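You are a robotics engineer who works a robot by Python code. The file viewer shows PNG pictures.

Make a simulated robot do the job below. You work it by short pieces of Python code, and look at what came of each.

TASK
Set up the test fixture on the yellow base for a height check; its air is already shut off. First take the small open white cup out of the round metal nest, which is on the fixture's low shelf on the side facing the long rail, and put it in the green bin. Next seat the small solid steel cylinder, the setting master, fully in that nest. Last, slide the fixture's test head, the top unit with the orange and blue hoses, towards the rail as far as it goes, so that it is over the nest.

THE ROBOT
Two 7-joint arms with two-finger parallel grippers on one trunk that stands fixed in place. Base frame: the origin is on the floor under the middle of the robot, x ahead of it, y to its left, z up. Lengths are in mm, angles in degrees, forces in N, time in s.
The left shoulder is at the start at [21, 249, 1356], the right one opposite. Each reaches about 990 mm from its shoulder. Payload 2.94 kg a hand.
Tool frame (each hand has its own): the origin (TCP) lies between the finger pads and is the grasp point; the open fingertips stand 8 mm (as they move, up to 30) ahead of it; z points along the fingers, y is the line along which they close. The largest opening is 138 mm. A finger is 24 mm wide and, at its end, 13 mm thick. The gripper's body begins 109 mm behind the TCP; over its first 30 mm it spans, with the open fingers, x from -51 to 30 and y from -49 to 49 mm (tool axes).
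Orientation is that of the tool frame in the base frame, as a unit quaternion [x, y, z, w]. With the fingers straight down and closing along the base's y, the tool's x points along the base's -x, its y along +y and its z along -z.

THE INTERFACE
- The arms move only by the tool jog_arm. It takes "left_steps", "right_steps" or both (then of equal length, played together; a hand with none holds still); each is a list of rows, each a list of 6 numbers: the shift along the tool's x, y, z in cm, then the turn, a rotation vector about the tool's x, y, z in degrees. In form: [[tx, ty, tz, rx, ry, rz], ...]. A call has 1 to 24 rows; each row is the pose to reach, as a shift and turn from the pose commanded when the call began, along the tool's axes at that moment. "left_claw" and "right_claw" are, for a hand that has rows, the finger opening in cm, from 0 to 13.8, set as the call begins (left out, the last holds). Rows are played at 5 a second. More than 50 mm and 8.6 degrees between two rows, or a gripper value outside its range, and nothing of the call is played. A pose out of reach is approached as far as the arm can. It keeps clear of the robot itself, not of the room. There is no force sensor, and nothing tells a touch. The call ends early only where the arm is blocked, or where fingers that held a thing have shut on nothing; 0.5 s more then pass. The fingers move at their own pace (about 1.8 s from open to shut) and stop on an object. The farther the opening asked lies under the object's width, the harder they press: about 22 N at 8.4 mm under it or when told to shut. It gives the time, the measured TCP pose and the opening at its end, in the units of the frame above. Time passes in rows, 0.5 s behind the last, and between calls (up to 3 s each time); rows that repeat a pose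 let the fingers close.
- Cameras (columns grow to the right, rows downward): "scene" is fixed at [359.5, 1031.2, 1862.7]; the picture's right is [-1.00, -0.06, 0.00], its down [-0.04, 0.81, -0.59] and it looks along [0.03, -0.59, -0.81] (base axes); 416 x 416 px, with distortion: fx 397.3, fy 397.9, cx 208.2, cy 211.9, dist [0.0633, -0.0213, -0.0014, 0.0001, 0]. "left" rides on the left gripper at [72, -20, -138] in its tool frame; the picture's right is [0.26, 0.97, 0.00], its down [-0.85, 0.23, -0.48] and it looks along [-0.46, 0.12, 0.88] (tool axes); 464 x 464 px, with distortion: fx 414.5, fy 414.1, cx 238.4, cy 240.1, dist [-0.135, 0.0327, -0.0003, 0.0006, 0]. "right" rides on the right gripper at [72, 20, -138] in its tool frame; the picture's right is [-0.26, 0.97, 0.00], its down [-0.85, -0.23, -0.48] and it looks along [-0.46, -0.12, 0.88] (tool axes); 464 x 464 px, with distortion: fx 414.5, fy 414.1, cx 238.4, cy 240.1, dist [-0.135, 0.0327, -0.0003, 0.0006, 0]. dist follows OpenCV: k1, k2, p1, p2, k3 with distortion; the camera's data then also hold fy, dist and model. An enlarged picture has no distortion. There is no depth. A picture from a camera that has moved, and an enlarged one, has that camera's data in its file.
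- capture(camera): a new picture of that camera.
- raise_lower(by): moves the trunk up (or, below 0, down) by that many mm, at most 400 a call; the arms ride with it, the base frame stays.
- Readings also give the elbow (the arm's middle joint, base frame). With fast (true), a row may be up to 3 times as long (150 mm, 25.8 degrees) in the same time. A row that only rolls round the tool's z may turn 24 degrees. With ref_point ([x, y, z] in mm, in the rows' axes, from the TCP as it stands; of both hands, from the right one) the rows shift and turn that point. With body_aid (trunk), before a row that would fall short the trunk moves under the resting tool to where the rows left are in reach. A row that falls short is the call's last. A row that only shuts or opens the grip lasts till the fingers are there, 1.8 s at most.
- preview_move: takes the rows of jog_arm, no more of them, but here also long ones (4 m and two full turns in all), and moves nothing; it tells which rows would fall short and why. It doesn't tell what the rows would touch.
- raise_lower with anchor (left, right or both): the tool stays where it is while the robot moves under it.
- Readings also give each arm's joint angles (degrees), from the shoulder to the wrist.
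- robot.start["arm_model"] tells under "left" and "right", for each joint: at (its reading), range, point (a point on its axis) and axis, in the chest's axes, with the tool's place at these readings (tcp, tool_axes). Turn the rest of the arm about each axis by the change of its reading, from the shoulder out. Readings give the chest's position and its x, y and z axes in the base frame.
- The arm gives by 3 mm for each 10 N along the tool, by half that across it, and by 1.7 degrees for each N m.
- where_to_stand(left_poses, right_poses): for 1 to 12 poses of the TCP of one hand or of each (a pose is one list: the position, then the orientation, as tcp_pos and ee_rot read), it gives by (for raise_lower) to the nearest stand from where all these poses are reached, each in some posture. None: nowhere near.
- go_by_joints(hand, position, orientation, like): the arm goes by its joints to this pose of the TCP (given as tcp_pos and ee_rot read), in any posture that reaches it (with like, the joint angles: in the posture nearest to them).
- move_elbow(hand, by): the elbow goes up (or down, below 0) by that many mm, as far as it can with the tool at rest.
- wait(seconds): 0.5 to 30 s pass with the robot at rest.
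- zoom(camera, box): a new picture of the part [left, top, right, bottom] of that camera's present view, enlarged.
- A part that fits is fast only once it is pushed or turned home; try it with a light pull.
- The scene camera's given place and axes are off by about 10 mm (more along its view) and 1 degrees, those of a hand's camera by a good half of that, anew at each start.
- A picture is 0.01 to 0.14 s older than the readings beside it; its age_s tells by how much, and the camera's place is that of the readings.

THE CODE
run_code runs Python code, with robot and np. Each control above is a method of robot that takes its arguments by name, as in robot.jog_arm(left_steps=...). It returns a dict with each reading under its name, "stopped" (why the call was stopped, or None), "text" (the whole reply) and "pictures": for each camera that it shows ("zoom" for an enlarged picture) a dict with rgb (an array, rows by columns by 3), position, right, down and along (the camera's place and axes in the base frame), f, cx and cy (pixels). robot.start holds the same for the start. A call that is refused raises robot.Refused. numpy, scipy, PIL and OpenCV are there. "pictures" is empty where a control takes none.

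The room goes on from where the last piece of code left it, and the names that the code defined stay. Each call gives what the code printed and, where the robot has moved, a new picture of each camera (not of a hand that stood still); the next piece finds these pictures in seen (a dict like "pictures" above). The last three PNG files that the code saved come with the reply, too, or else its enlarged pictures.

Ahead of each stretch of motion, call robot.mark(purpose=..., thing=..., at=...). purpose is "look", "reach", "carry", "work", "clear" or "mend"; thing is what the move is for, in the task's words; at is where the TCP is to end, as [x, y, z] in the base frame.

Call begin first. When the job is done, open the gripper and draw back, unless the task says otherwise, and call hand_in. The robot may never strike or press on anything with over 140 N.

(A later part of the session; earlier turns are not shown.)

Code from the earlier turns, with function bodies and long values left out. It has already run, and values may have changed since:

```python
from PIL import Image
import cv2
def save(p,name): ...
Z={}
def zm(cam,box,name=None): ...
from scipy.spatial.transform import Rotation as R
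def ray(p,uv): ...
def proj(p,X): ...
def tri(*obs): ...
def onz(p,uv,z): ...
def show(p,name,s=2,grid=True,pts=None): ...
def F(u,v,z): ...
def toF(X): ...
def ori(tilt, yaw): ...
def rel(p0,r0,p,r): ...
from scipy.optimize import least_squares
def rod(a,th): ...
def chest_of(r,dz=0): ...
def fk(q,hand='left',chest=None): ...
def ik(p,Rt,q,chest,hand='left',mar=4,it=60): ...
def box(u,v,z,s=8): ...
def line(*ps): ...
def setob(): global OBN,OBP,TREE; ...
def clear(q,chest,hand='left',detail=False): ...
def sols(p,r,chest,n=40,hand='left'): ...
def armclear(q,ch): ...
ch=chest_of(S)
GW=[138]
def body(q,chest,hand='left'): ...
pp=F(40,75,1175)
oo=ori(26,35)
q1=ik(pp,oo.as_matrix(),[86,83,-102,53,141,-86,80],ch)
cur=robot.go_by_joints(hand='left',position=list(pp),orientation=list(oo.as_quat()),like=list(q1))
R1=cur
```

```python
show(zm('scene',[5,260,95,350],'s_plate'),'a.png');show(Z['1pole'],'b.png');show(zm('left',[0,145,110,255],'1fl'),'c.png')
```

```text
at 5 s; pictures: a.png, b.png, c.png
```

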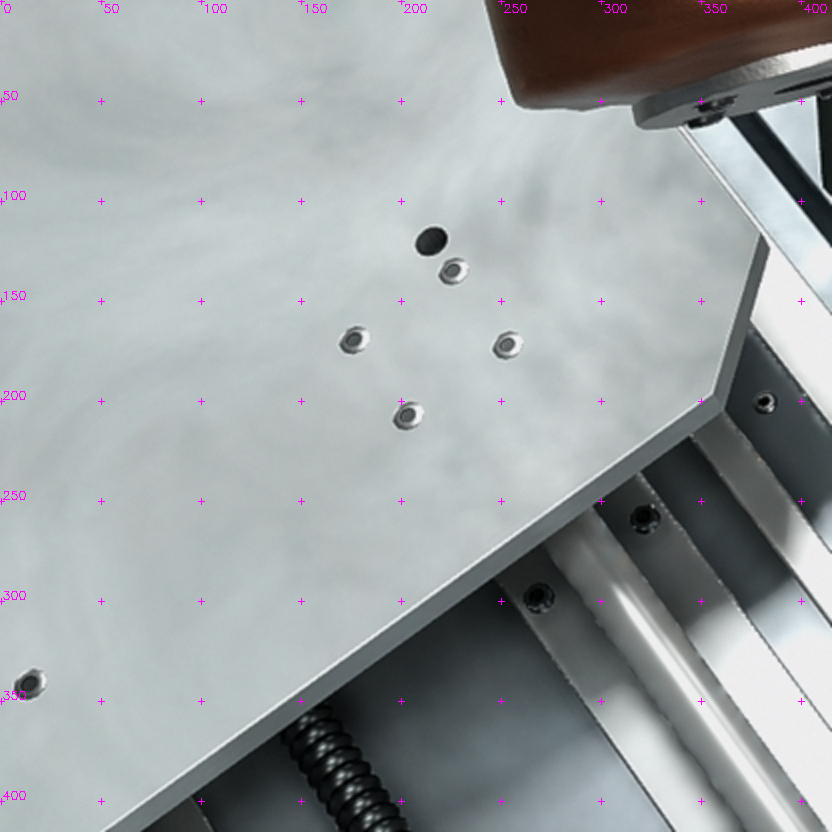

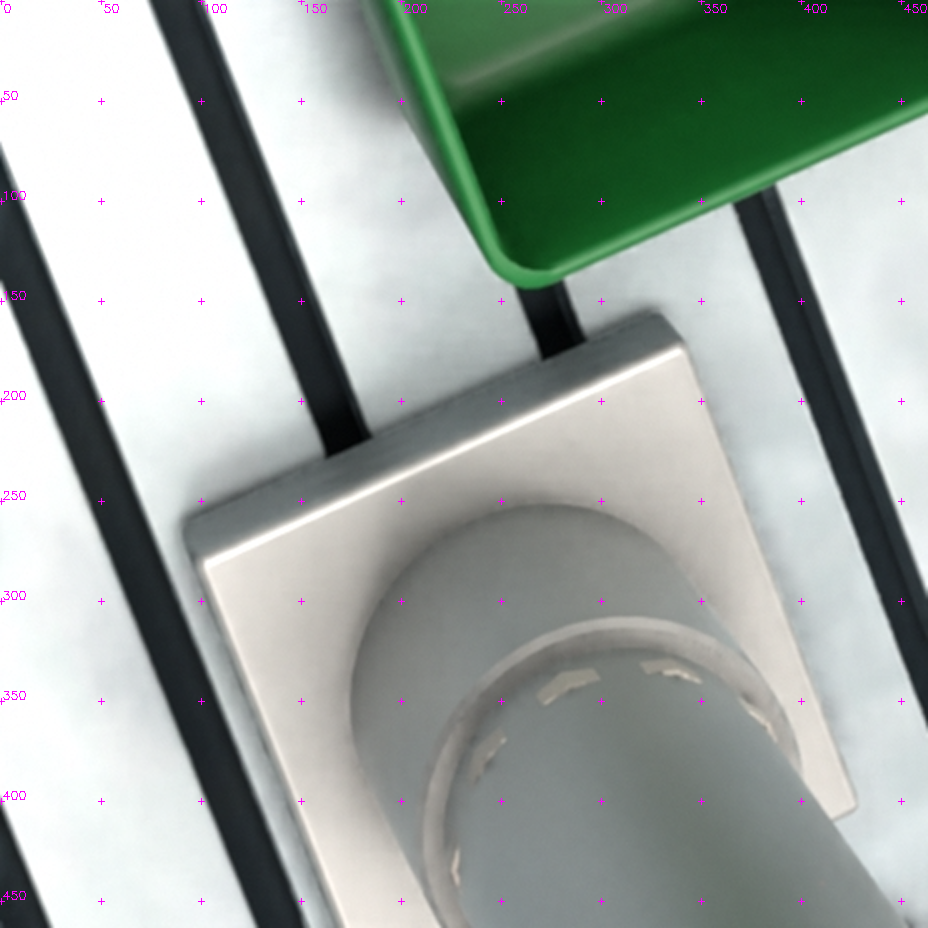

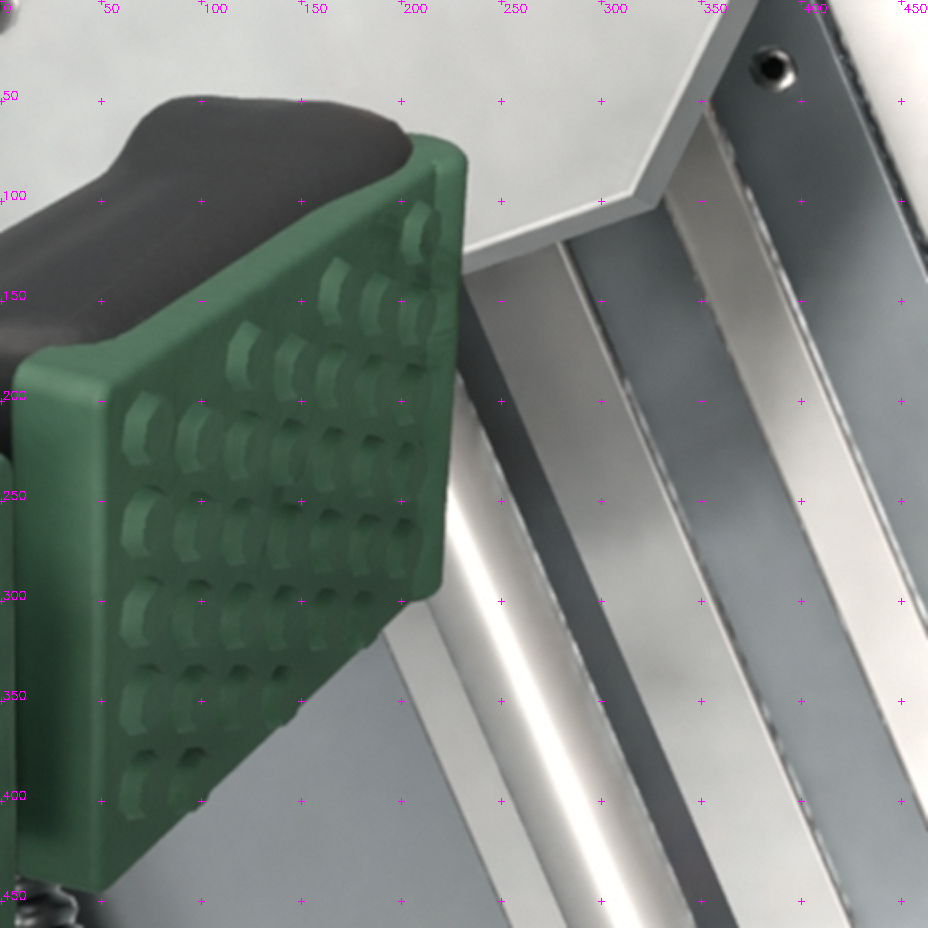

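```python
FE={
'cup':[('s_cup',195.5,179,1),('l_n',315,388,2),('1cup',252.3,198,1)],
'master':[('s_mas',204.5,206,1),('l_b',187,342,1),('1mas',274,375.5,1)],
'scrA':[('s_n',310,357,1),('l_n',398,158,1),('1scr',244.5,311,1)],
'scrY':[('l_n',394,6.5,1),('1scr',282,365.5,1),('s_b',160,4,1.5)],
'O':[('s_b',9.5,125.5,1),('l_b',63,392,1),('1mas',166.5,85,1)],
'h1':[('l_c',417,315.5,1),('1plate',58.5,153,1),('s_plate',215.5,120.3,1)],
'h2':[('l_c',430.5,309.5,1),('1plate',77,197,1),('s_plate',226.3,135.3,1)],
'h3':[('l_c',462,294,1),('1plate',123,303,1),('s_plate',253.5,172,1)],
'h4':[('l_c',449.5,337,1),('1plate',10,343,1),('s_plate',177,169.5,1)],
'headc':[('s_h2',200,304,2),('l_n',240,388,1.5),('1head',388,63,1.5)],
'mon':[('s_m',73,150,2),('1bin',367,75,2)],
'polec':[('s_p',63,361,2),('l_p',277,265,2),('1pole',102,282,2)],
'railscr':[('s_plate',382.5,200.5,1),('1plate',391,374,1)],
'tps1':[('s_head',182.5,321,1),('l_n',341,122,1)],
'tps2':[('s_head',278,253.5,1),('l_d',353,64,1)],
'bs':[('s_head',245,214,1),('l_d',283.5,132.5,1)],
'tpc':[('s_head',182,349,1.5),('l_n',402,139,1.5)],
'col1':[('s_h2',190,96,2),('l_c',233,233,2)],
'col2':[('s_h2',220,125,2),('l_c',309,192,2)],
'polescr':[('s_p',318.5,388,1),('l_p',397,42,2)],
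}
def camof(n): return 's' if n.startswith('s') else ('r' if n.startswith('r') else 'l')
def standof(n): return n[0]
def corr(p,c):
    M=np.stack([p['right'],p['down'],p['along']],1);M=R.from_matrix(M).as_matrix()
    q=dict(p);q['position']=p['position']+M@c[:3];M2=M@R.from_rotvec(np.radians(c[3:6])).as_matrix()
    q['right'],q['down'],q['along']=M2.T;return q
def pj(p,X):
    X=np.array(X)-p['position'];z=X@p['along']
    return np.stack([X@p['right']/z*p['f']+p['cx'],X@p['down']/z*p.get('fy',p['f'])+p['cy']],-1)
EXTRA=[]
def bundle(verbose=True):
    global CAL,PT,ST
    names=list(FE);stands=sorted({standof(o[0]) for v in FE.values() for o in v if camof(o[0])=='l'})
    X0=np.concatenate([tri(*[(Z[n],(a,b)) for n,a,b,s in FE[k]])[0] for k in names]);ns=len(stands)
    def un(x): return {'s':x[:6],'l':x[6:12]},{s:x[12+6*i:18+6*i] for i,s in enumerate(stands)},dict(zip(names,x[12+6*ns:].reshape(-1,3)))
    def res(x,det=False):
        cal,st,pt=un(x);r=[];C={};D={}
        for k in names:
            for n,a,b,s in FE[k]:
                if n not in C: C[n]=corr(Z[n],cal[camof(n)]+(st[standof(n)] if camof(n)=='l' else 0))
                e=pj(C[n],pt[k])-[a,b];r+=list(e/s/0.7);D.setdefault(k,[]).append(round(float(np.linalg.norm(e)),1))
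        r+=list(x[:6]/[7,7,12,.7,.7,.7])+list(x[6:12]/[3.5,3.5,6,.4,.4,.4])
        for s in stands: r+=list(st[s]/[.3,.3,.3,.06,.06,.06])
        for f in EXTRA: r+=list(f(cal,st,pt))
        return D if det else np.array(r)
    o=least_squares(res,np.r_[np.zeros(12+6*ns),X0],loss='soft_l1',f_scale=2)
    CAL,ST,PT=un(o.x);sd=np.sqrt(np.diag(np.linalg.inv(o.jac.T@o.jac)));sc,_,sp=un(sd);D=res(o.x,True)
    print('cost',o.cost,{k:v.round(2) for k,v in CAL.items()},sc['l'].round(2),{k:v.round(2) for k,v in ST.items()})
    if verbose:
        for k in names: print(k,PT[k].round(1),toF(PT[k]),sp[k].round(1),D[k])
def C(n): return corr(Z[n],CAL[camof(n)]+(ST.get(standof(n),0) if camof(n)=='l' else 0))
np.set_printoptions(suppress=True,linewidth=160)
bundle()
```

```text
cost 249.86661139194905 {'s': array([ 6.62,  2.15, 19.34, -0.71,  0.27,  0.24]), 'l': array([ 3.6 ,  0.59, -0.32,  0.25,  0.51,  0.16])} [1.87 1.75 4.68 0.11 0.16 0.32] {'1': array([ 0.  , -0.02,  0.02,  0.01,  0.01, -0.03]), 'l': array([ 0.02,  0.03, -0.03, -0.01, -0.  ,  0.03])}
cup [ 554.5  578.  1018.5] [  -1.1   12.4 1018.5] [1.5 1.2 5.1] [0.5, 2.2, 0.2]
master [437.2 724.2 852.4] [ 19.3 198.7 852.4] [1.6 1.4 5.2] [0.6, 0.4, 0.6]
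scrA [454.4 592.6 962.7] [-61.5  93.5 962.7] [1.3 1.1 5. ] [1.2, 0.7, 0.4]
scrY [400.4 581.5 826.2] [-107.5  123.8  826.2] [1.3 1.4 5.2] [0.2, 0.1, 0.6]
O [489.3 667.2 825.6] [ 16.  121.5 825.6] [1.5 1.2 5.3] [0.1, 0.4, 0.2]
h1 [772.  604.  898.1] [ 171.2 -123.   898.1] [2.3 1.9 5.5] [0.9, 0.3, 0.2]
h2 [763.5 612.7 898.5] [ 171.2 -110.9  898.5] [2.3 1.8 5.5] [1.1, 0.4, 0.3]
h3 [742.8 633.3 898.6] [171.2 -81.7 898.6] [2.2 1.7 5.4] [0.7, 0.3, 0.2]
h4 [740.4 653.9 949.1] [184.1 -65.4 949.1] [2.3 1.8 5.3] [39.8, 1.3, 41.1]
headc [ 499.7  540.5 1186.9] [ -66.3   24.6 1186.9] [1.3 1.3 4.9] [1.0, 0.4, 0.0]
mon [281.2 566.2 884. ] [-202.7  197.3  884. ] [2.4 2.1 6.1] [1.4, 0.5]
polec [330.8 851.5 824.4] [ 34.1 364.  824.4] [2.3 2.1 5.3] [1.6, 2.0, 1.1]
railscr [693.4 617.3 826.1] [124.9 -58.  826.1] [2.  1.5 5.8] [0.1, 0.0]
tps1 [ 411.1  549.2 1201.2] [-122.8   93.4 1201.2] [1.3 1.2 5. ] [0.3, 0.2]
tps2 [ 359.7  498.1 1200.9] [-195.3   93.6 1200.9] [1.4 1.5 5. ] [0.5, 0.2]
bs [ 379.5  485.7 1220.2] [-190.    70.9 1220.2] [1.4 1.5 5. ] [0.2, 0.1]
tpc [ 411.   567.  1199.7] [-110.3  106.1 1199.7] [1.3 1.2 5. ] [1.4, 0.6]
col1 [ 494.3  501.9 1320.3] [ -97.5    1.1 1320.3] [1.8 1.6 5. ] [0.4, 0.2]
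col2 [ 477.4  519.5 1318.5] [ -97.    25.5 1318.5] [1.7 1.5 5. ] [2.0, 0.9]
polescr [232.2 857.2 828.9] [-31.5 437.7 828.9] [2.4 2.4 5.4] [0.0, 0.1]
at 5 s; pictures: none, as the robot has not moved
```

```python
FE['h4']=[('l_c',449.5,337,1),('s_plate',177,169.5,1)];FE['h5']=[('1plate',10,343,1),('s_plate',204,207.5,1)]
bundle(False)
zm('left',[354,235,464,345],'1fr')
def pose(r): return np.array(r['left_tcp_pos']),R.from_quat(r['left_ee_rot'])
p1,r1=pose(R1)
pts=np.array([p1+r1.apply([x,y,z]) for x in(-12,0,12) for y in(-69,69) for z in (8,0,-10,-20)])
show(C('1fr'),'a.png',pts=pts);show(C('1fl'),'b.png',pts=pts)
show(corr(zm('scene',[90,200,190,300],'s_1g'),CAL['s']),'c.png',pts=pts)
```

```text
cost 14.503705164368146 {'s': array([ 6.  ,  0.99, 23.2 , -0.76,  0.3 ,  0.26]), 'l': array([5.25, 0.83, 0.56, 0.27, 0.41, 0.11])} [1.9  1.77 4.76 0.11 0.16 0.32] {'1': array([ 0.  , -0.03,  0.03,  0.02,  0.01, -0.03]), 'l': array([ 0.03,  0.03, -0.03, -0.01, -0.  ,  0.03])}
at 5 s; pictures: a.png, b.png, c.png
```

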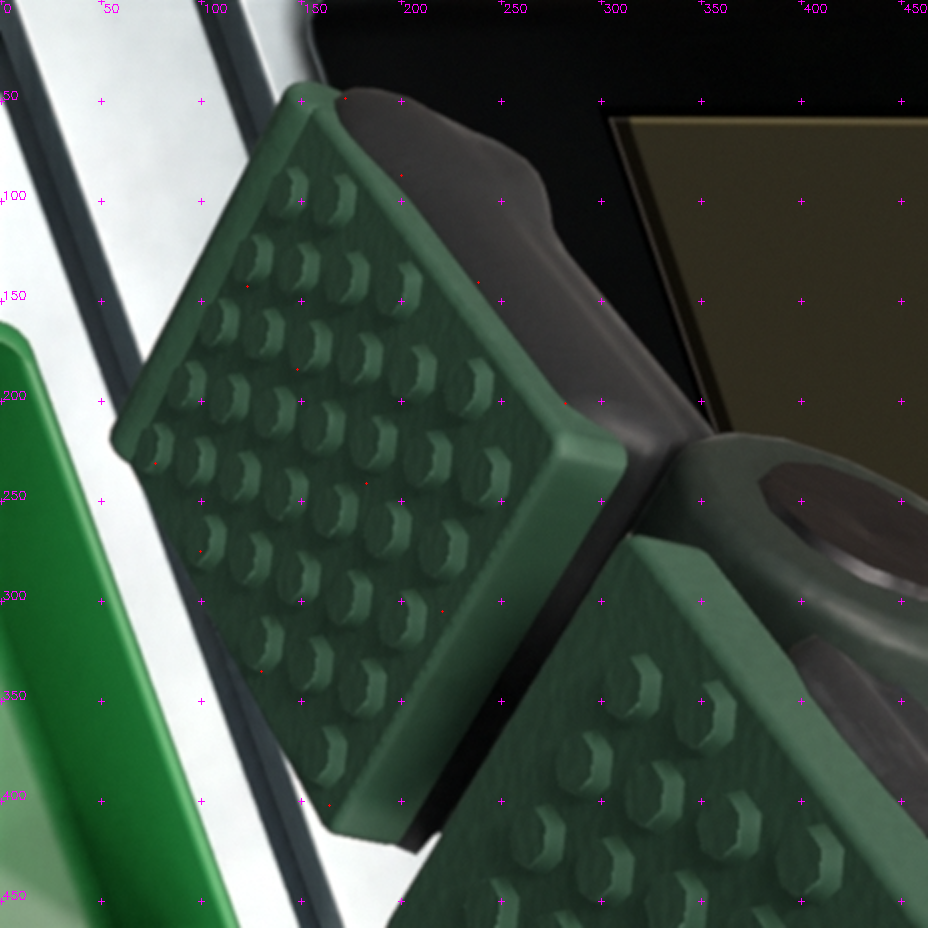

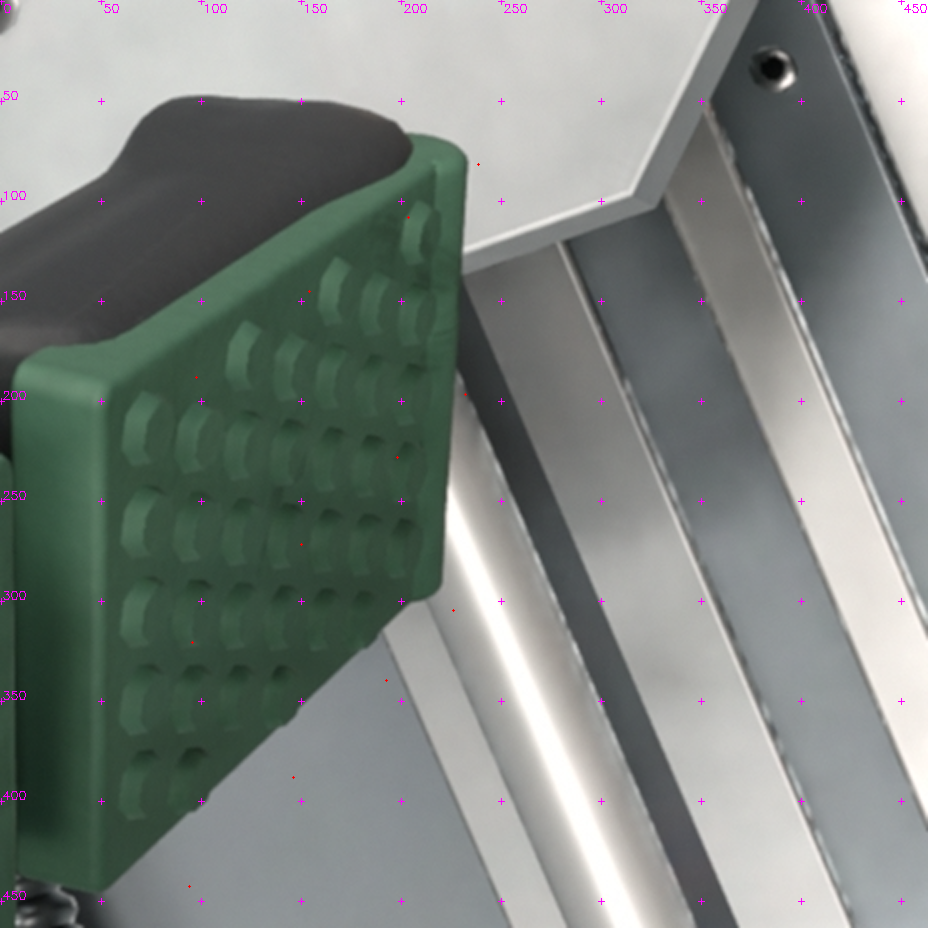

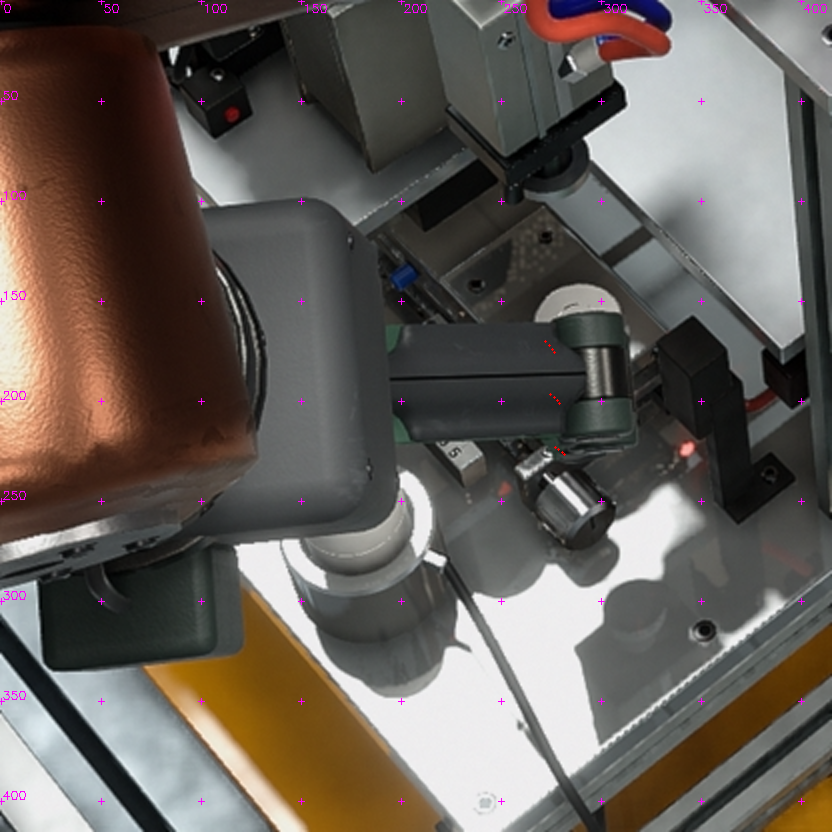

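```python
def padres(cal,st,pt):
    r=[]
    for n,x,y,uv in [('1fl',11.5,-69,(232,78)),('1fl',-11.5,-69,(221,295)),('1fr',11.5,69,(144,46)),('1fr',-11.5,69,(55,220))]:
        r+=list((pj(corr(Z[n],cal['l']),p1+r1.apply([x,y,8]))-uv)/7)
    return r
EXTRA[:]=[padres];bundle()
def circ(c,r,n=72): a=np.linspace(0,2*np.pi,n,endpoint=False);return np.array(c)+r*np.stack([np.cos(a),np.sin(a),0*a],1)
nest,e=tri((C('s_cup'),(208,228)),(C('1cup'),(232,240)));print('nest top',nest,e)
cup=PT['cup']
pts=np.vstack([circ(cup,15.5),circ(nest,23),circ(nest,17.5),circ([*nest[:2],PT['scrA'][2]],23)])
show(C('1cup'),'a.png',pts=pts);show(C('s_cup'),'b.png',pts=pts)
print('bin',[toF(tri((C('s_b'),a),(C('1bin'),b))[0]) for a,b in [((132,153),(50,192)),((241,60),(201,134)),((274,317),(127,402)),((385,209),(271,338))]])
m=PT['mon'];
for z in (1150,1170,1190,1210): print(toF(onz(C('s_m'),(114,45),z)),toF(onz(C('s_m'),(113,14),z+20)))
for z in (980,1000,1020): print(toF(onz(C('s_p'),(251,281),z)))
print(toF(onz(C('1pole'),(273,350),828)))
print('knob',toF(tri((C('s_1g'),(286,255)),(C('1head'),(60,370)))[0]),'lid',toF(tri((C('s_n'),(247,203)),(C('1head'),(128,251)))[0]),'sens',toF(tri((C('s_1g'),(346,174)),(C('1head'),(229,341)))[0]))
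print('magplate',toF(tri((C('s_n'),(101,180)),(C('1full'),(232,55)))[0]),'head low',toF(tri((C('s_1g'),(253,82)),(C('1head'),(236,190)))[0]),'brass',toF(tri((C('s_cup'),(333,77)),(C('1head'),(33,251)))[0]))
```

```text
cost 15.526241520274247 {'s': array([ 7.16, -1.2 , 22.9 , -0.81,  0.27,  0.24]), 'l': array([ 7.18,  1.77, -1.7 ,  0.3 ,  0.33,  0.05])} [0.57 0.42 0.83 0.08 0.11 0.18] {'1': array([ 0.  ,  0.04,  0.03,  0.01,  0.01, -0.02]), 'l': array([-0.04,  0.03, -0.02, -0.01, -0.01,  0.02])}
cup [ 552.   579.  1025.2] [  -2.1   14.9 1025.2] [0.5 0.5 1.4] [0.4, 2.1, 0.2]
master [436.1 723.4 858.7] [ 18.  198.9 858.7] [0.8 0.8 1.6] [0.5, 0.3, 0.4]
scrA [453.3 593.2 968.8] [-61.9  94.6 968.8] [0.6 0.6 1.4] [0.9, 0.3, 0.3]
scrY [399.9 581.9 831.9] [-107.7  124.5  831.9] [0.7 0.9 1.8] [0.1, 0.1, 0.8]
O [488.  667.  832.1] [ 14.8 122.4 832.1] [0.8 0.7 1.9] [0.2, 0.2, 0.1]
h1 [767.6 604.9 905.3] [ 168.6 -119.3  905.3] [1.4 0.9 2.3] [0.2, 0.1, 0.1]
h2 [759.1 613.4 905.7] [ 168.6 -107.3  905.7] [1.3 0.9 2.2] [0.3, 0.1, 0.1]
h3 [738.6 633.7 905.8] [168.6 -78.4 905.8] [1.2 0.8 2.1] [0.1, 0.1, 0.3]
h4 [780.1 634.5 906. ] [ 198.4 -107.2  906. ] [1.4 1.  2.3] [0.3, 0.2]
headc [ 498.1  542.6 1191.7] [ -66.    27.2 1191.7] [0.5 0.5 1. ] [1.9, 0.1, 0.2]
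mon [281.4 566.5 888.8] [-202.3  197.3  888.8] [2.1 1.5 3.8] [1.7, 0.6]
polec [330.5 849.6 830.2] [ 32.6 362.8 830.2] [1.3 1.2 1.9] [1.9, 1.6, 1.3]
railscr [689.9 618.  833.9] [122.9 -55.1 833.9] [1.1 0.8 2.7] [0.1, 0.0]
tps1 [ 410.   551.1 1207.1] [-122.2   95.5 1207.1] [0.5 0.5 1.4] [0.4, 0.2]
tps2 [ 359.2  500.5 1206.7] [-193.9   95.7 1206.7] [0.5 0.7 1.5] [0.5, 0.2]
bs [ 378.9  488.4 1225.8] [-188.6   73.2 1225.8] [0.6 0.7 1.5] [0.2, 0.1]
tpc [ 409.9  568.7 1205.6] [-109.9  108.  1205.6] [0.5 0.5 1.6] [1.3, 0.5]
col1 [ 492.   504.8 1325.4] [ -97.     4.8 1325.4] [1.  0.7 1.7] [0.5, 0.3]
col2 [ 475.3  522.2 1323.6] [ -96.5   29.  1323.6] [0.9 0.6 1.7] [1.7, 0.8]
polescr [232.7 855.3 834.8] [-32.5 436.  834.8] [1.4 1.4 2.3] [0.0, 0.1]
h5 [759.7 655.  906.1] [198.5 -78.3 906.1] [1.2 0.9 2.1] [0.0, 0.0]
nest top [552.4 579.6 997.3] [0.3, 0.3]
bin [array([-23.8, 195.9, 865.7]), array([-111.6,  197.8,  868.6]), array([-21.5, 320.7, 868.3]), array([-110.6,  320.7,  868.7])]
[-216.9  215.5 1150. ] [-232.6  196.4 1170. ]
[-206.   222.7 1170. ] [-220.7  204.3 1190. ]
[-194.9  229.9 1190. ] [-208.9  212.3 1210. ]
[-183.8  237.  1210. ] [-197.1  220.2 1230. ]
[-10.9 402.3 980. ]
[  -6.8  403.8 1000. ]
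[  -2.7  405.2 1020. ]
[ -9.2 407.7 828. ]
knob [-54.1  45.5 984.2] lid [ -83.4   15.7 1019.9] sens [ -93.1   60.  1050.5]
magplate [ -19.   -27.  1062.9] head low [ -64.4   28.8 1135.9] brass [-57.3  -0.3 998.1]
at 5 s; pictures: a.png, b.png
```

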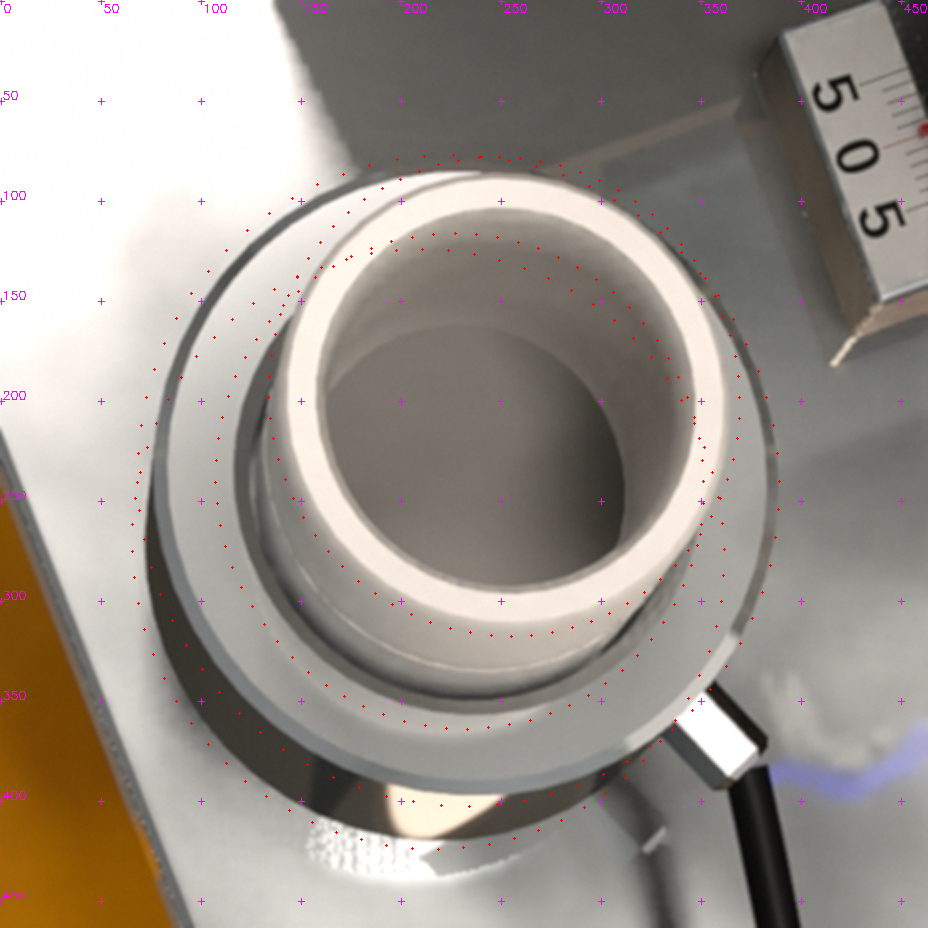

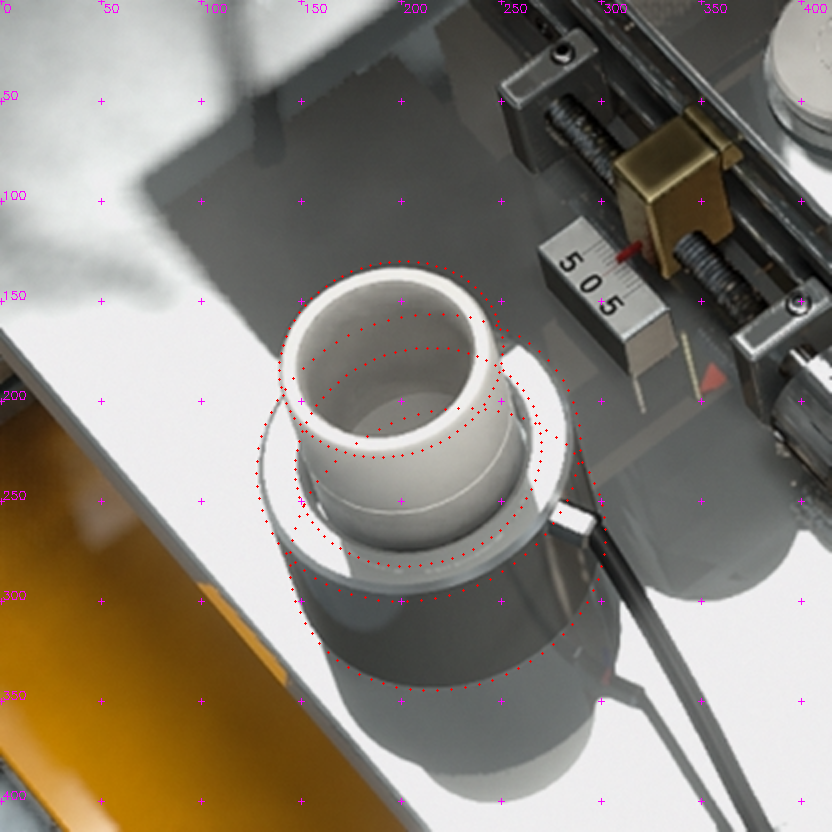

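```python
OB={'shelf':box((-240,30),(-230,108),(820,969)),'tower':box((-208,-110),(-20,108),(965,1207)),'cyl':box((-300,-115),(28,82),(1207,1250)),
 'head':box((-125,-64),(-5,30),(1110,1225)),'col':box((-128,-70),(3,30),(1200,1326)),'tube':box((-95,-60),(-85,-48),(1060,1332)),'magplate':box((-130,-19),(-120,-27),(1055,1065)),
 'mech':box((-105,-42),(-40,50),(969,1020)),'sens':box((-103,-83),(52,70),(969,1051)),
 'hose':line(F(-90,38,1180),F(-63,60,1245),F(-130,65,1260),F(-205,50,1275),F(-212,-25,1275)),'pole':box((-34,18),(380,432),(815,1005)),'mon':box((-275,-228),(180,750),(900,1165)),
 'bin':box((-113,-20),(195,323),(820,868))};setob()
def overlay(pic,r,name):
    pc=corr(pic,CAL['s']);im=cv2.resize(pic['rgb'],None,fx=2,fy=2,interpolation=cv2.INTER_CUBIC)
    for n,a,b,rad in body(r['left_joint angles'],chest_of(r)):
        for X in np.linspace(a,b,3):
            u,v=proj(pc,X)[0];d=(X-pc['position'])@pc['along'];cv2.circle(im,(int(2*u),int(2*v)),int(2*rad*pc['f']/d),(0,255,255),1)
    Image.fromarray(im).save(name)
overlay(Z['1scene'],R1,'a.png')
from scipy.spatial.transform import Slerp
CMD=[pp.copy(),oo]
def path(wps,n,start=None,rnd=25):
    # smooth path through waypoints with rounded corners and eased speed
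    s0=start or CMD
    P=np.array([s0[0]]+[w[0] for w in wps]);Rs=R.concatenate([s0[1]]+[w[1] for w in wps])
    d=np.maximum(np.linalg.norm(np.diff(P,axis=0),axis=1),np.degrees((Rs[:-1].inv()*Rs[1:]).magnitude())*4)+1e-6
    s=np.r_[0,np.cumsum(d)];sl=Slerp(s,Rs);out=[]
    tt=np.linspace(0,1,400);vel=np.minimum(1,np.minimum(tt/.25,(1-tt)/.35)+.06);cs=np.cumsum(vel);cs=(cs-cs[0])/(cs[-1]-cs[0])
    for k in range(1,n+1):
        x=np.interp(k/n,tt,cs)*s[-1];w=min(rnd,x,s[-1]-x);xs=np.clip(np.linspace(x-w,x+w,11),0,s[-1])
        out.append((np.array([np.interp(xs,s,P[:,i]).mean() for i in range(3)]),sl(xs).mean()))
    return out
def rows_of(ps): return [[float(x) for x in rel(CMD[0],CMD[1],p,r)] for p,r in ps]
def sim(ps,step=1,q=None):
    q=np.array(cur['left_joint angles']) if q is None else q;ch=chest_of(cur)
    for i,(p,r) in enumerate(ps):
        q=ik(p,r.as_matrix(),q,ch,mar=1)
        if q is None: print('ik fail',i);return
        if i%step==0 or i==len(ps)-1: print(i,toF(p),q.round(),clear(q,ch,detail=True)[:2])
    return q
def go(ps,claw=None):
    global cur
    kw={} if claw is None else {'left_claw':claw}
    cur=robot.jog_arm(left_steps=rows_of(ps),**kw)
    CMD[:]=[ps[-1][0].copy(),ps[-1][1]]
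    p,r=pose(cur)
    print('stopped',cur['stopped'],'t',cur['time'],'pos',p,'err',(p-CMD[0]).round(1),'rot err',(r*CMD[1].inv()).as_rotvec(degrees=True).round(2),'grip',cur['left_gripper_width'],'q',cur['left_joint angles'],'elbow',toF(cur['left_elbow']),'chest',cur['chest position'])
    GW[0]=cur['left_gripper_width'];print(clear(cur['left_joint angles'],chest_of(cur),detail=True)[:3])
    return cur
NEST=np.array([552.3,579.3,997.4]);oc=ori(26,35)
def tcp_for(G,o,g=(0,0,20)): return np.array(G)-o.apply(g)
gc=tcp_for([*NEST[:2],1015.5],oc)
pre=gc-oc.apply([0,0,25])+[0,0,25]
GW[0]=60
ps=path([(pre,oc),(gc,oc)],12);sim(ps,2)
print(robot.preview_move(left_steps=rows_of(ps))['text'])
```

```text
0 [  38.8   73.3 1171.4] [ 84.  84. -95.  50. 137. -89.  80.] [(84, 'finger', 'head'), (85, 'link', 'hose')]
2 [  31.6   62.8 1148.9] [ 82.  85. -96.  55. 138. -85.  81.] [(71, 'finger', 'head'), (83, 'link', 'hose')]
4 [  21.6   48.3 1117.9] [ 81.  84. -96.  59. 139. -80.  82.] [(55, 'finger', 'head'), (72, 'link', 'head')]
6 [  12.2   34.7 1086.6] [ 78.  84. -97.  62. 139. -75.  83.] [(44, 'finger', 'head'), (55, 'link', 'head')]
8 [   6.2   26.1 1055. ] [ 76.  82. -97.  63. 140. -72.  83.] [(26, 'finger', 'mech'), (46, 'link', 'head')]
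10 [   3.7   22.6 1036.5] [ 74.  81. -97.  63. 140. -70.  82.] [(9, 'finger', 'mech'), (46, 'fore', 'col')]
11 [   3.3   22.  1033.5] [ 74.  81. -97.  63. 140. -70.  82.] [(7, 'finger', 'mech'), (45, 'fore', 'col')]
every row is in reach
at 5 s; pictures: scene, a.png
```

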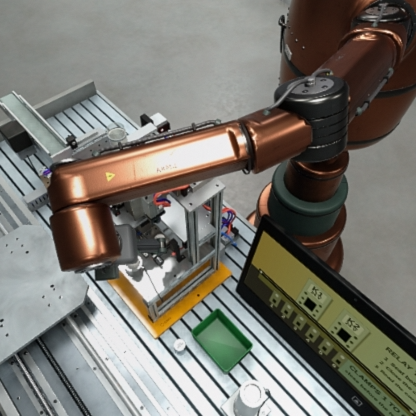

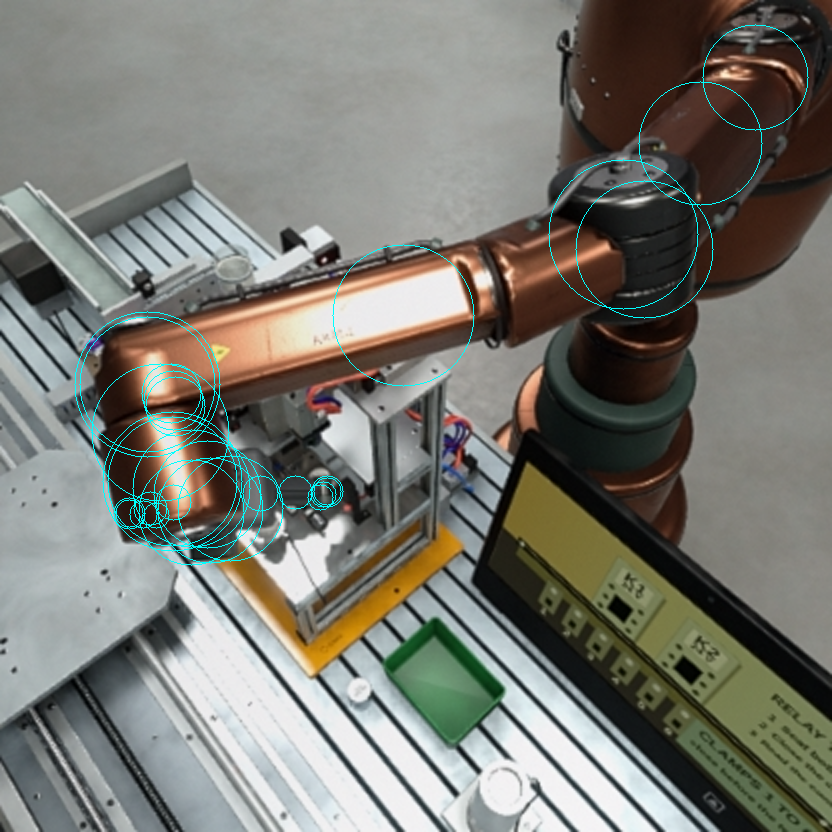

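```python
robot.mark(purpose='reach',thing='small open white cup',at=list(gc))
R2=go(path([(pre,oc)],8),4.8)
Z['2full']=robot.capture(camera='left')['pictures']['left']
```

```text
stopped None t 7.1 pos [ 549.1  598.7 1081.3] err [ 0.2 -0.   0.4] rot err [-0.01  0.07  0.06] grip 47.6 q [78.8, 83.7, -97.8, 63.3, 139.3, -74.2, 83.3] elbow [-241.5  244.1 1428.4] chest [5.9, 1.1, 1356.5]
[(44, 'finger', 'head'), (52, 'link', 'head'), (56, 'finger', 'magplate')]
at 7 s; pictures: scene, left
```

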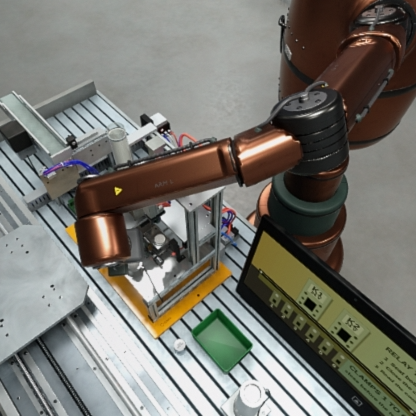

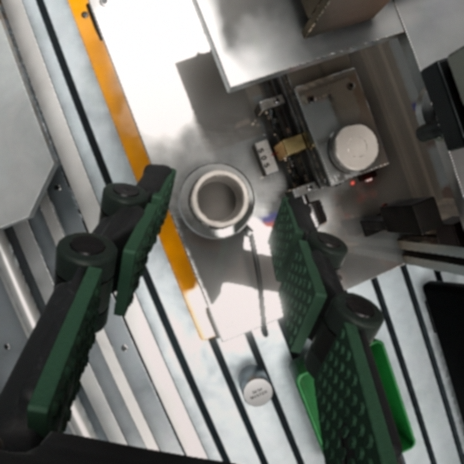

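```python
p2,r2=pose(R2)
zm('left',[170,155,264,249],'2cup');zm('left',[140,140,310,310],'2f');zm('left',[218,345,298,425],'2mas')
show(C('2cup'),'a.png',pts=np.vstack([circ(PT['cup'],14.7),circ(NEST,22)]))
show(C('2f'),'b.png',pts=np.array([p2+r2.apply([x,y,z]) for x in(-11.5,0,11.5) for y in(-23.8,23.8) for z in (30,25,20,0)]))
show(C('2mas'),'c.png',pts=np.vstack([circ(PT['master'],15),circ(PT['master']-[0,0,39],15)]))
```

```text
at 7 s; pictures: a.png, b.png, c.png
```

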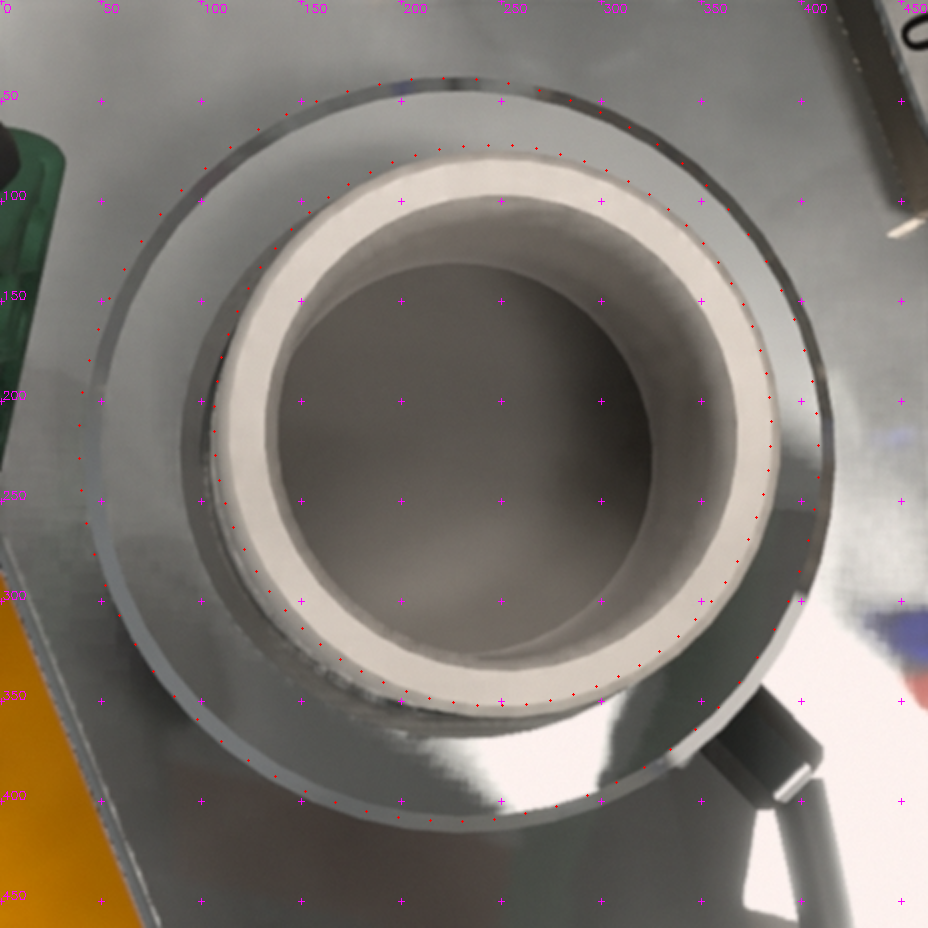

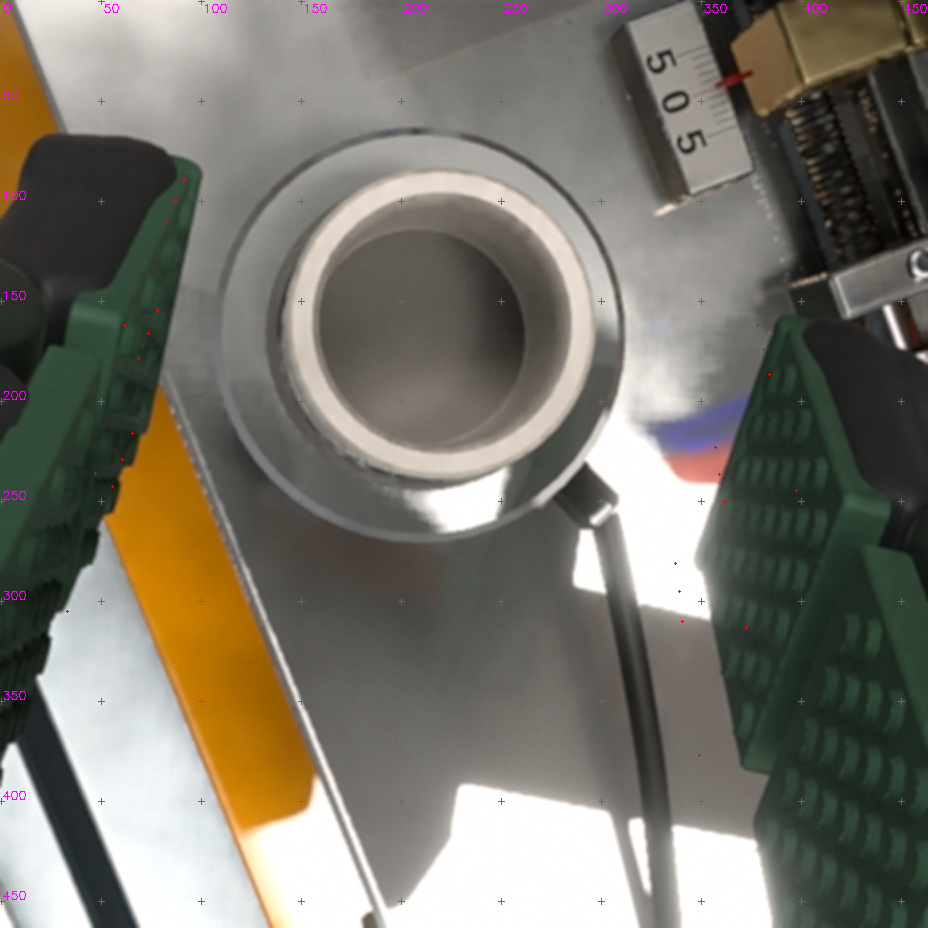

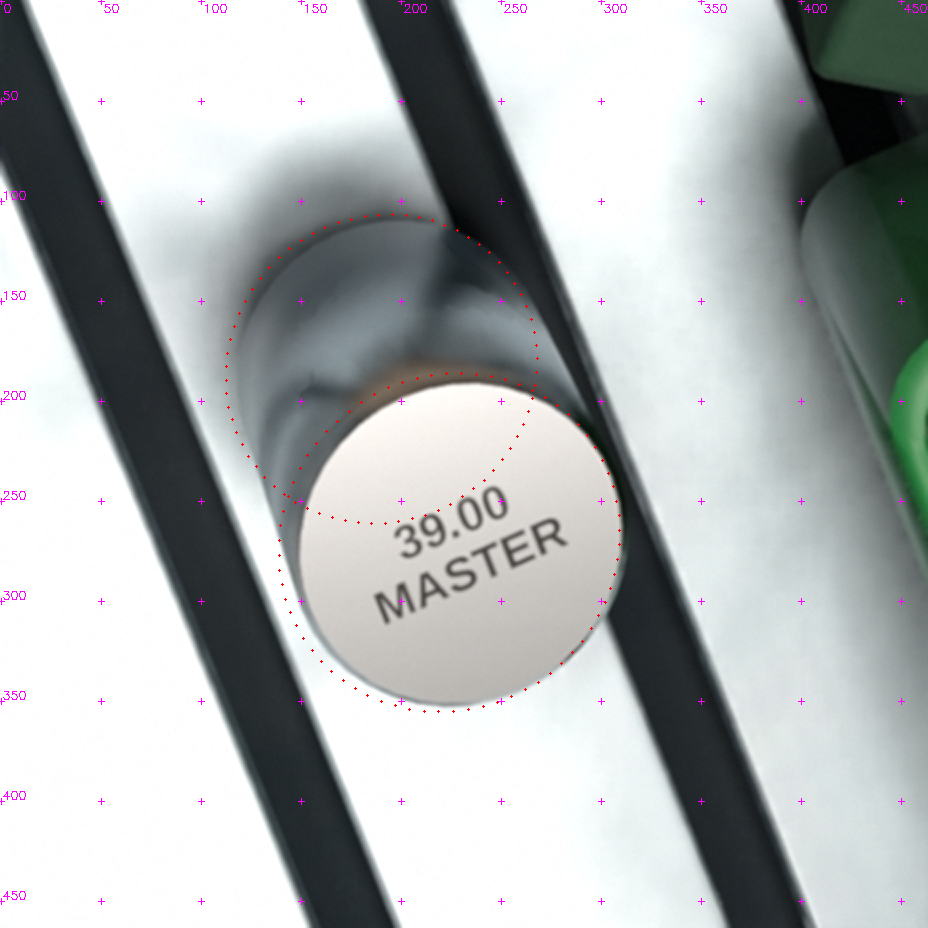

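```python
FE['cup'].append(('2cup',249.3,216.5,1));FE['master'].append(('2mas',230,271.5,1))
FE['nest']=[('s_cup',208,228,1.5),('1cup',232,240,1.5),('2cup',229.8,226.7,1)]
FE['zero']=[('s_cup',295.5,141.5,1),('1cup',428.5,77.5,1),('2f',337.5,51,1)]
def padres2(cal,st,pt):
    r=[]
    for n,x,y,uv in [('2f',11.5,-23.8,(100,84)),('2f',11.5,23.8,(388,160)),('2f',-11.5,23.8,(347,279))]:
        r+=list((pj(corr(Z[n],cal['l']),p2+r2.apply([x,y,29.5]))-uv)/4)
    return r
EXTRA[:]=[padres];bundle(False);print(np.round(padres(CAL,ST,PT),1),np.round(padres2(CAL,ST,PT),1),PT['cup'],PT['nest'])
EXTRA[:]=[padres,padres2];bundle();print(np.round(padres(CAL,ST,PT),1),np.round(padres2(CAL,ST,PT),1))
```

```text
cost 19.9224177409289 {'s': array([ 6.76, -1.2 , 23.17, -0.8 ,  0.31,  0.24]), 'l': array([ 7.21,  1.76, -1.7 ,  0.3 ,  0.33,  0.07])} [0.56 0.42 0.82 0.08 0.1  0.18] {'1': array([-0.  ,  0.12,  0.06,  0.01,  0.05, -0.04]), '2': array([ 0.01, -0.08, -0.03, -0.01, -0.05,  0.05]), 'l': array([-0.03,  0.04, -0.01, -0.  , -0.  ,  0.  ])}
[-0.   0.5 -0.1 -0.3  0.3 -0.3  0.4 -0.4] [-2.2  1.6 -2.4  0.8 -2.4  0.9] [ 551.82160185  579.32515211 1026.18516623] [551.99740875 579.28006632 997.05429786]
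cost 25.16236372768142 {'s': array([ 6.61, -0.17, 22.48, -0.75,  0.29,  0.12]), 'l': array([ 6.22,  1.98, -1.23,  0.31,  0.43, -0.02])} [0.5  0.37 0.88 0.08 0.1  0.18] {'1': array([-0.02,  0.1 ,  0.03,  0.01,  0.04, -0.06]), '2': array([ 0.01, -0.15, -0.04, -0.  , -0.05,  0.05]), 'l': array([ 0.05, -0.  , -0.01,  0.01,  0.01,  0.01])}
cup [ 552.3  579.7 1025.1] [  -1.5   15.1 1025.1] [0.4 0.4 1.3] [1.3, 1.1, 0.8, 0.5]
master [435.7 723.5 858.2] [ 17.8 199.2 858.2] [0.8 0.7 1.4] [0.4, 0.5, 0.8, 0.3]
scrA [453.4 593.3 968. ] [-61.7  94.7 968. ] [0.5 0.5 1.3] [0.7, 0.4, 0.2]
scrY [399.7 581.9 831.6] [-107.7  124.5  831.6] [0.6 0.8 1.7] [0.2, 0.1, 1.1]
O [487.7 667.2 831.7] [ 14.8 122.7 831.7] [0.7 0.6 1.7] [0.3, 0.3, 0.2]
h1 [767.3 605.7 905. ] [ 169.  -118.5  905. ] [1.1 0.8 2. ] [0.2, 0.1, 0.2]
h2 [758.8 614.2 905.4] [ 169.  -106.5  905.4] [1.  0.8 2. ] [0.3, 0.1, 0.1]
h3 [738.4 634.5 905.4] [168.9 -77.7 905.4] [1.  0.7 1.9] [0.1, 0.1, 0.2]
h4 [779.8 635.3 905.6] [ 198.8 -106.4  905.6] [1.1 0.9 2.1] [0.3, 0.2]
headc [ 498.5  542.5 1190.7] [ -65.7   26.9 1190.7] [0.4 0.4 1. ] [2.0, 0.2, 0.3]
mon [281.2 566.2 888.3] [-202.6  197.3  888.3] [2.1 1.4 3.7] [1.7, 0.6]
polec [329.8 849.5 829.8] [ 32.1 363.3 829.8] [1.2 1.1 1.8] [1.9, 1.4, 1.3]
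railscr [689.6 618.6 833.6] [123.2 -54.4 833.6] [0.9 0.7 2.5] [0.2, 0.1]
tps1 [ 410.4  550.9 1206.2] [-122.2   95.1 1206.2] [0.4 0.5 1.4] [0.4, 0.2]
tps2 [ 359.6  500.1 1205.8] [-193.9   95.1 1205.8] [0.5 0.6 1.4] [0.5, 0.2]
bs [ 379.3  488.  1224.9] [-188.6   72.6 1224.9] [0.5 0.6 1.4] [0.2, 0.1]
tpc [ 410.3  568.5 1204.6] [-109.8  107.6 1204.6] [0.5 0.5 1.6] [1.2, 0.5]
col1 [ 492.8  504.6 1324.4] [ -96.6    4.1 1324.4] [0.9 0.6 1.6] [0.6, 0.3]
col2 [ 476.   521.9 1322.6] [ -96.2   28.2 1322.6] [0.9 0.6 1.7] [1.7, 0.8]
polescr [232.  855.2 834.5] [-33.1 436.4 834.5] [1.3 1.3 2.1] [0.1, 0.2]
h5 [759.4 655.8 905.6] [198.8 -77.5 905.6] [1.  0.8 1.9] [0.0, 0.0]
nest [552.4 579.6 996. ] [ -1.4  15.  996. ] [0.4 0.4 1.4] [1.5, 0.6, 0.4]
zero [535.1 541.6 980.2] [-40.5   0.3 980.2] [0.4 0.5 1.4] [0.2, 0.3, 0.3]
[ 0.8 -0.1  0.6 -0.8  1.4 -0.5  1.3 -0.5] [-1.1  1.1 -1.2  0.5 -1.4  0.7]
at 7 s; pictures: none, as the robot has not moved
```

```python
NEST=np.array([552.4,579.6,996.5])
gc=tcp_for([*NEST[:2],1015.3],oc,(0,0.6,20))
R3a=go(path([(gc,oc)],5))
zm('left',[150,170,300,320],'3f')
R3=go([(gc,oc)],2.4)
zm('left',[150,170,300,320],'4f')
show(C('3f'),'a.png',pts=circ(PT['cup'],14.8));show(C('4f'),'b.png',pts=circ(PT['cup'],14.8))
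```

```text
stopped None t 8.5 pos [ 551.7  588.9 1034.7] err [0.2 0.6 1.4] rot err [-0.01  0.07  0.06] grip 47.6 q [73.9, 80.8, -96.9, 62.7, 139.8, -69.9, 81.9] elbow [-236.5  234.9 1406.7] chest [5.9, 0.9, 1356.5]
[(11, 'finger', 'mech'), (45, 'fore', 'col'), (49, 'finger', 'magplate')]
stopped None t 9.8 pos [ 552.3  588.9 1033. ] err [ 0.8  0.6 -0.3] rot err [-0.11  0.13 -0.04] grip 30.1 q [73.8, 80.6, -96.7, 62.1, 139.9, -70.3, 81.7] elbow [-235.4  231.4 1406.8] chest [5.7, 0.7, 1356.5]
[(18, 'finger', 'mech'), (46, 'fore', 'col'), (47, 'finger', 'magplate')]
at 10 s; pictures: scene, left, a.png, b.png
```

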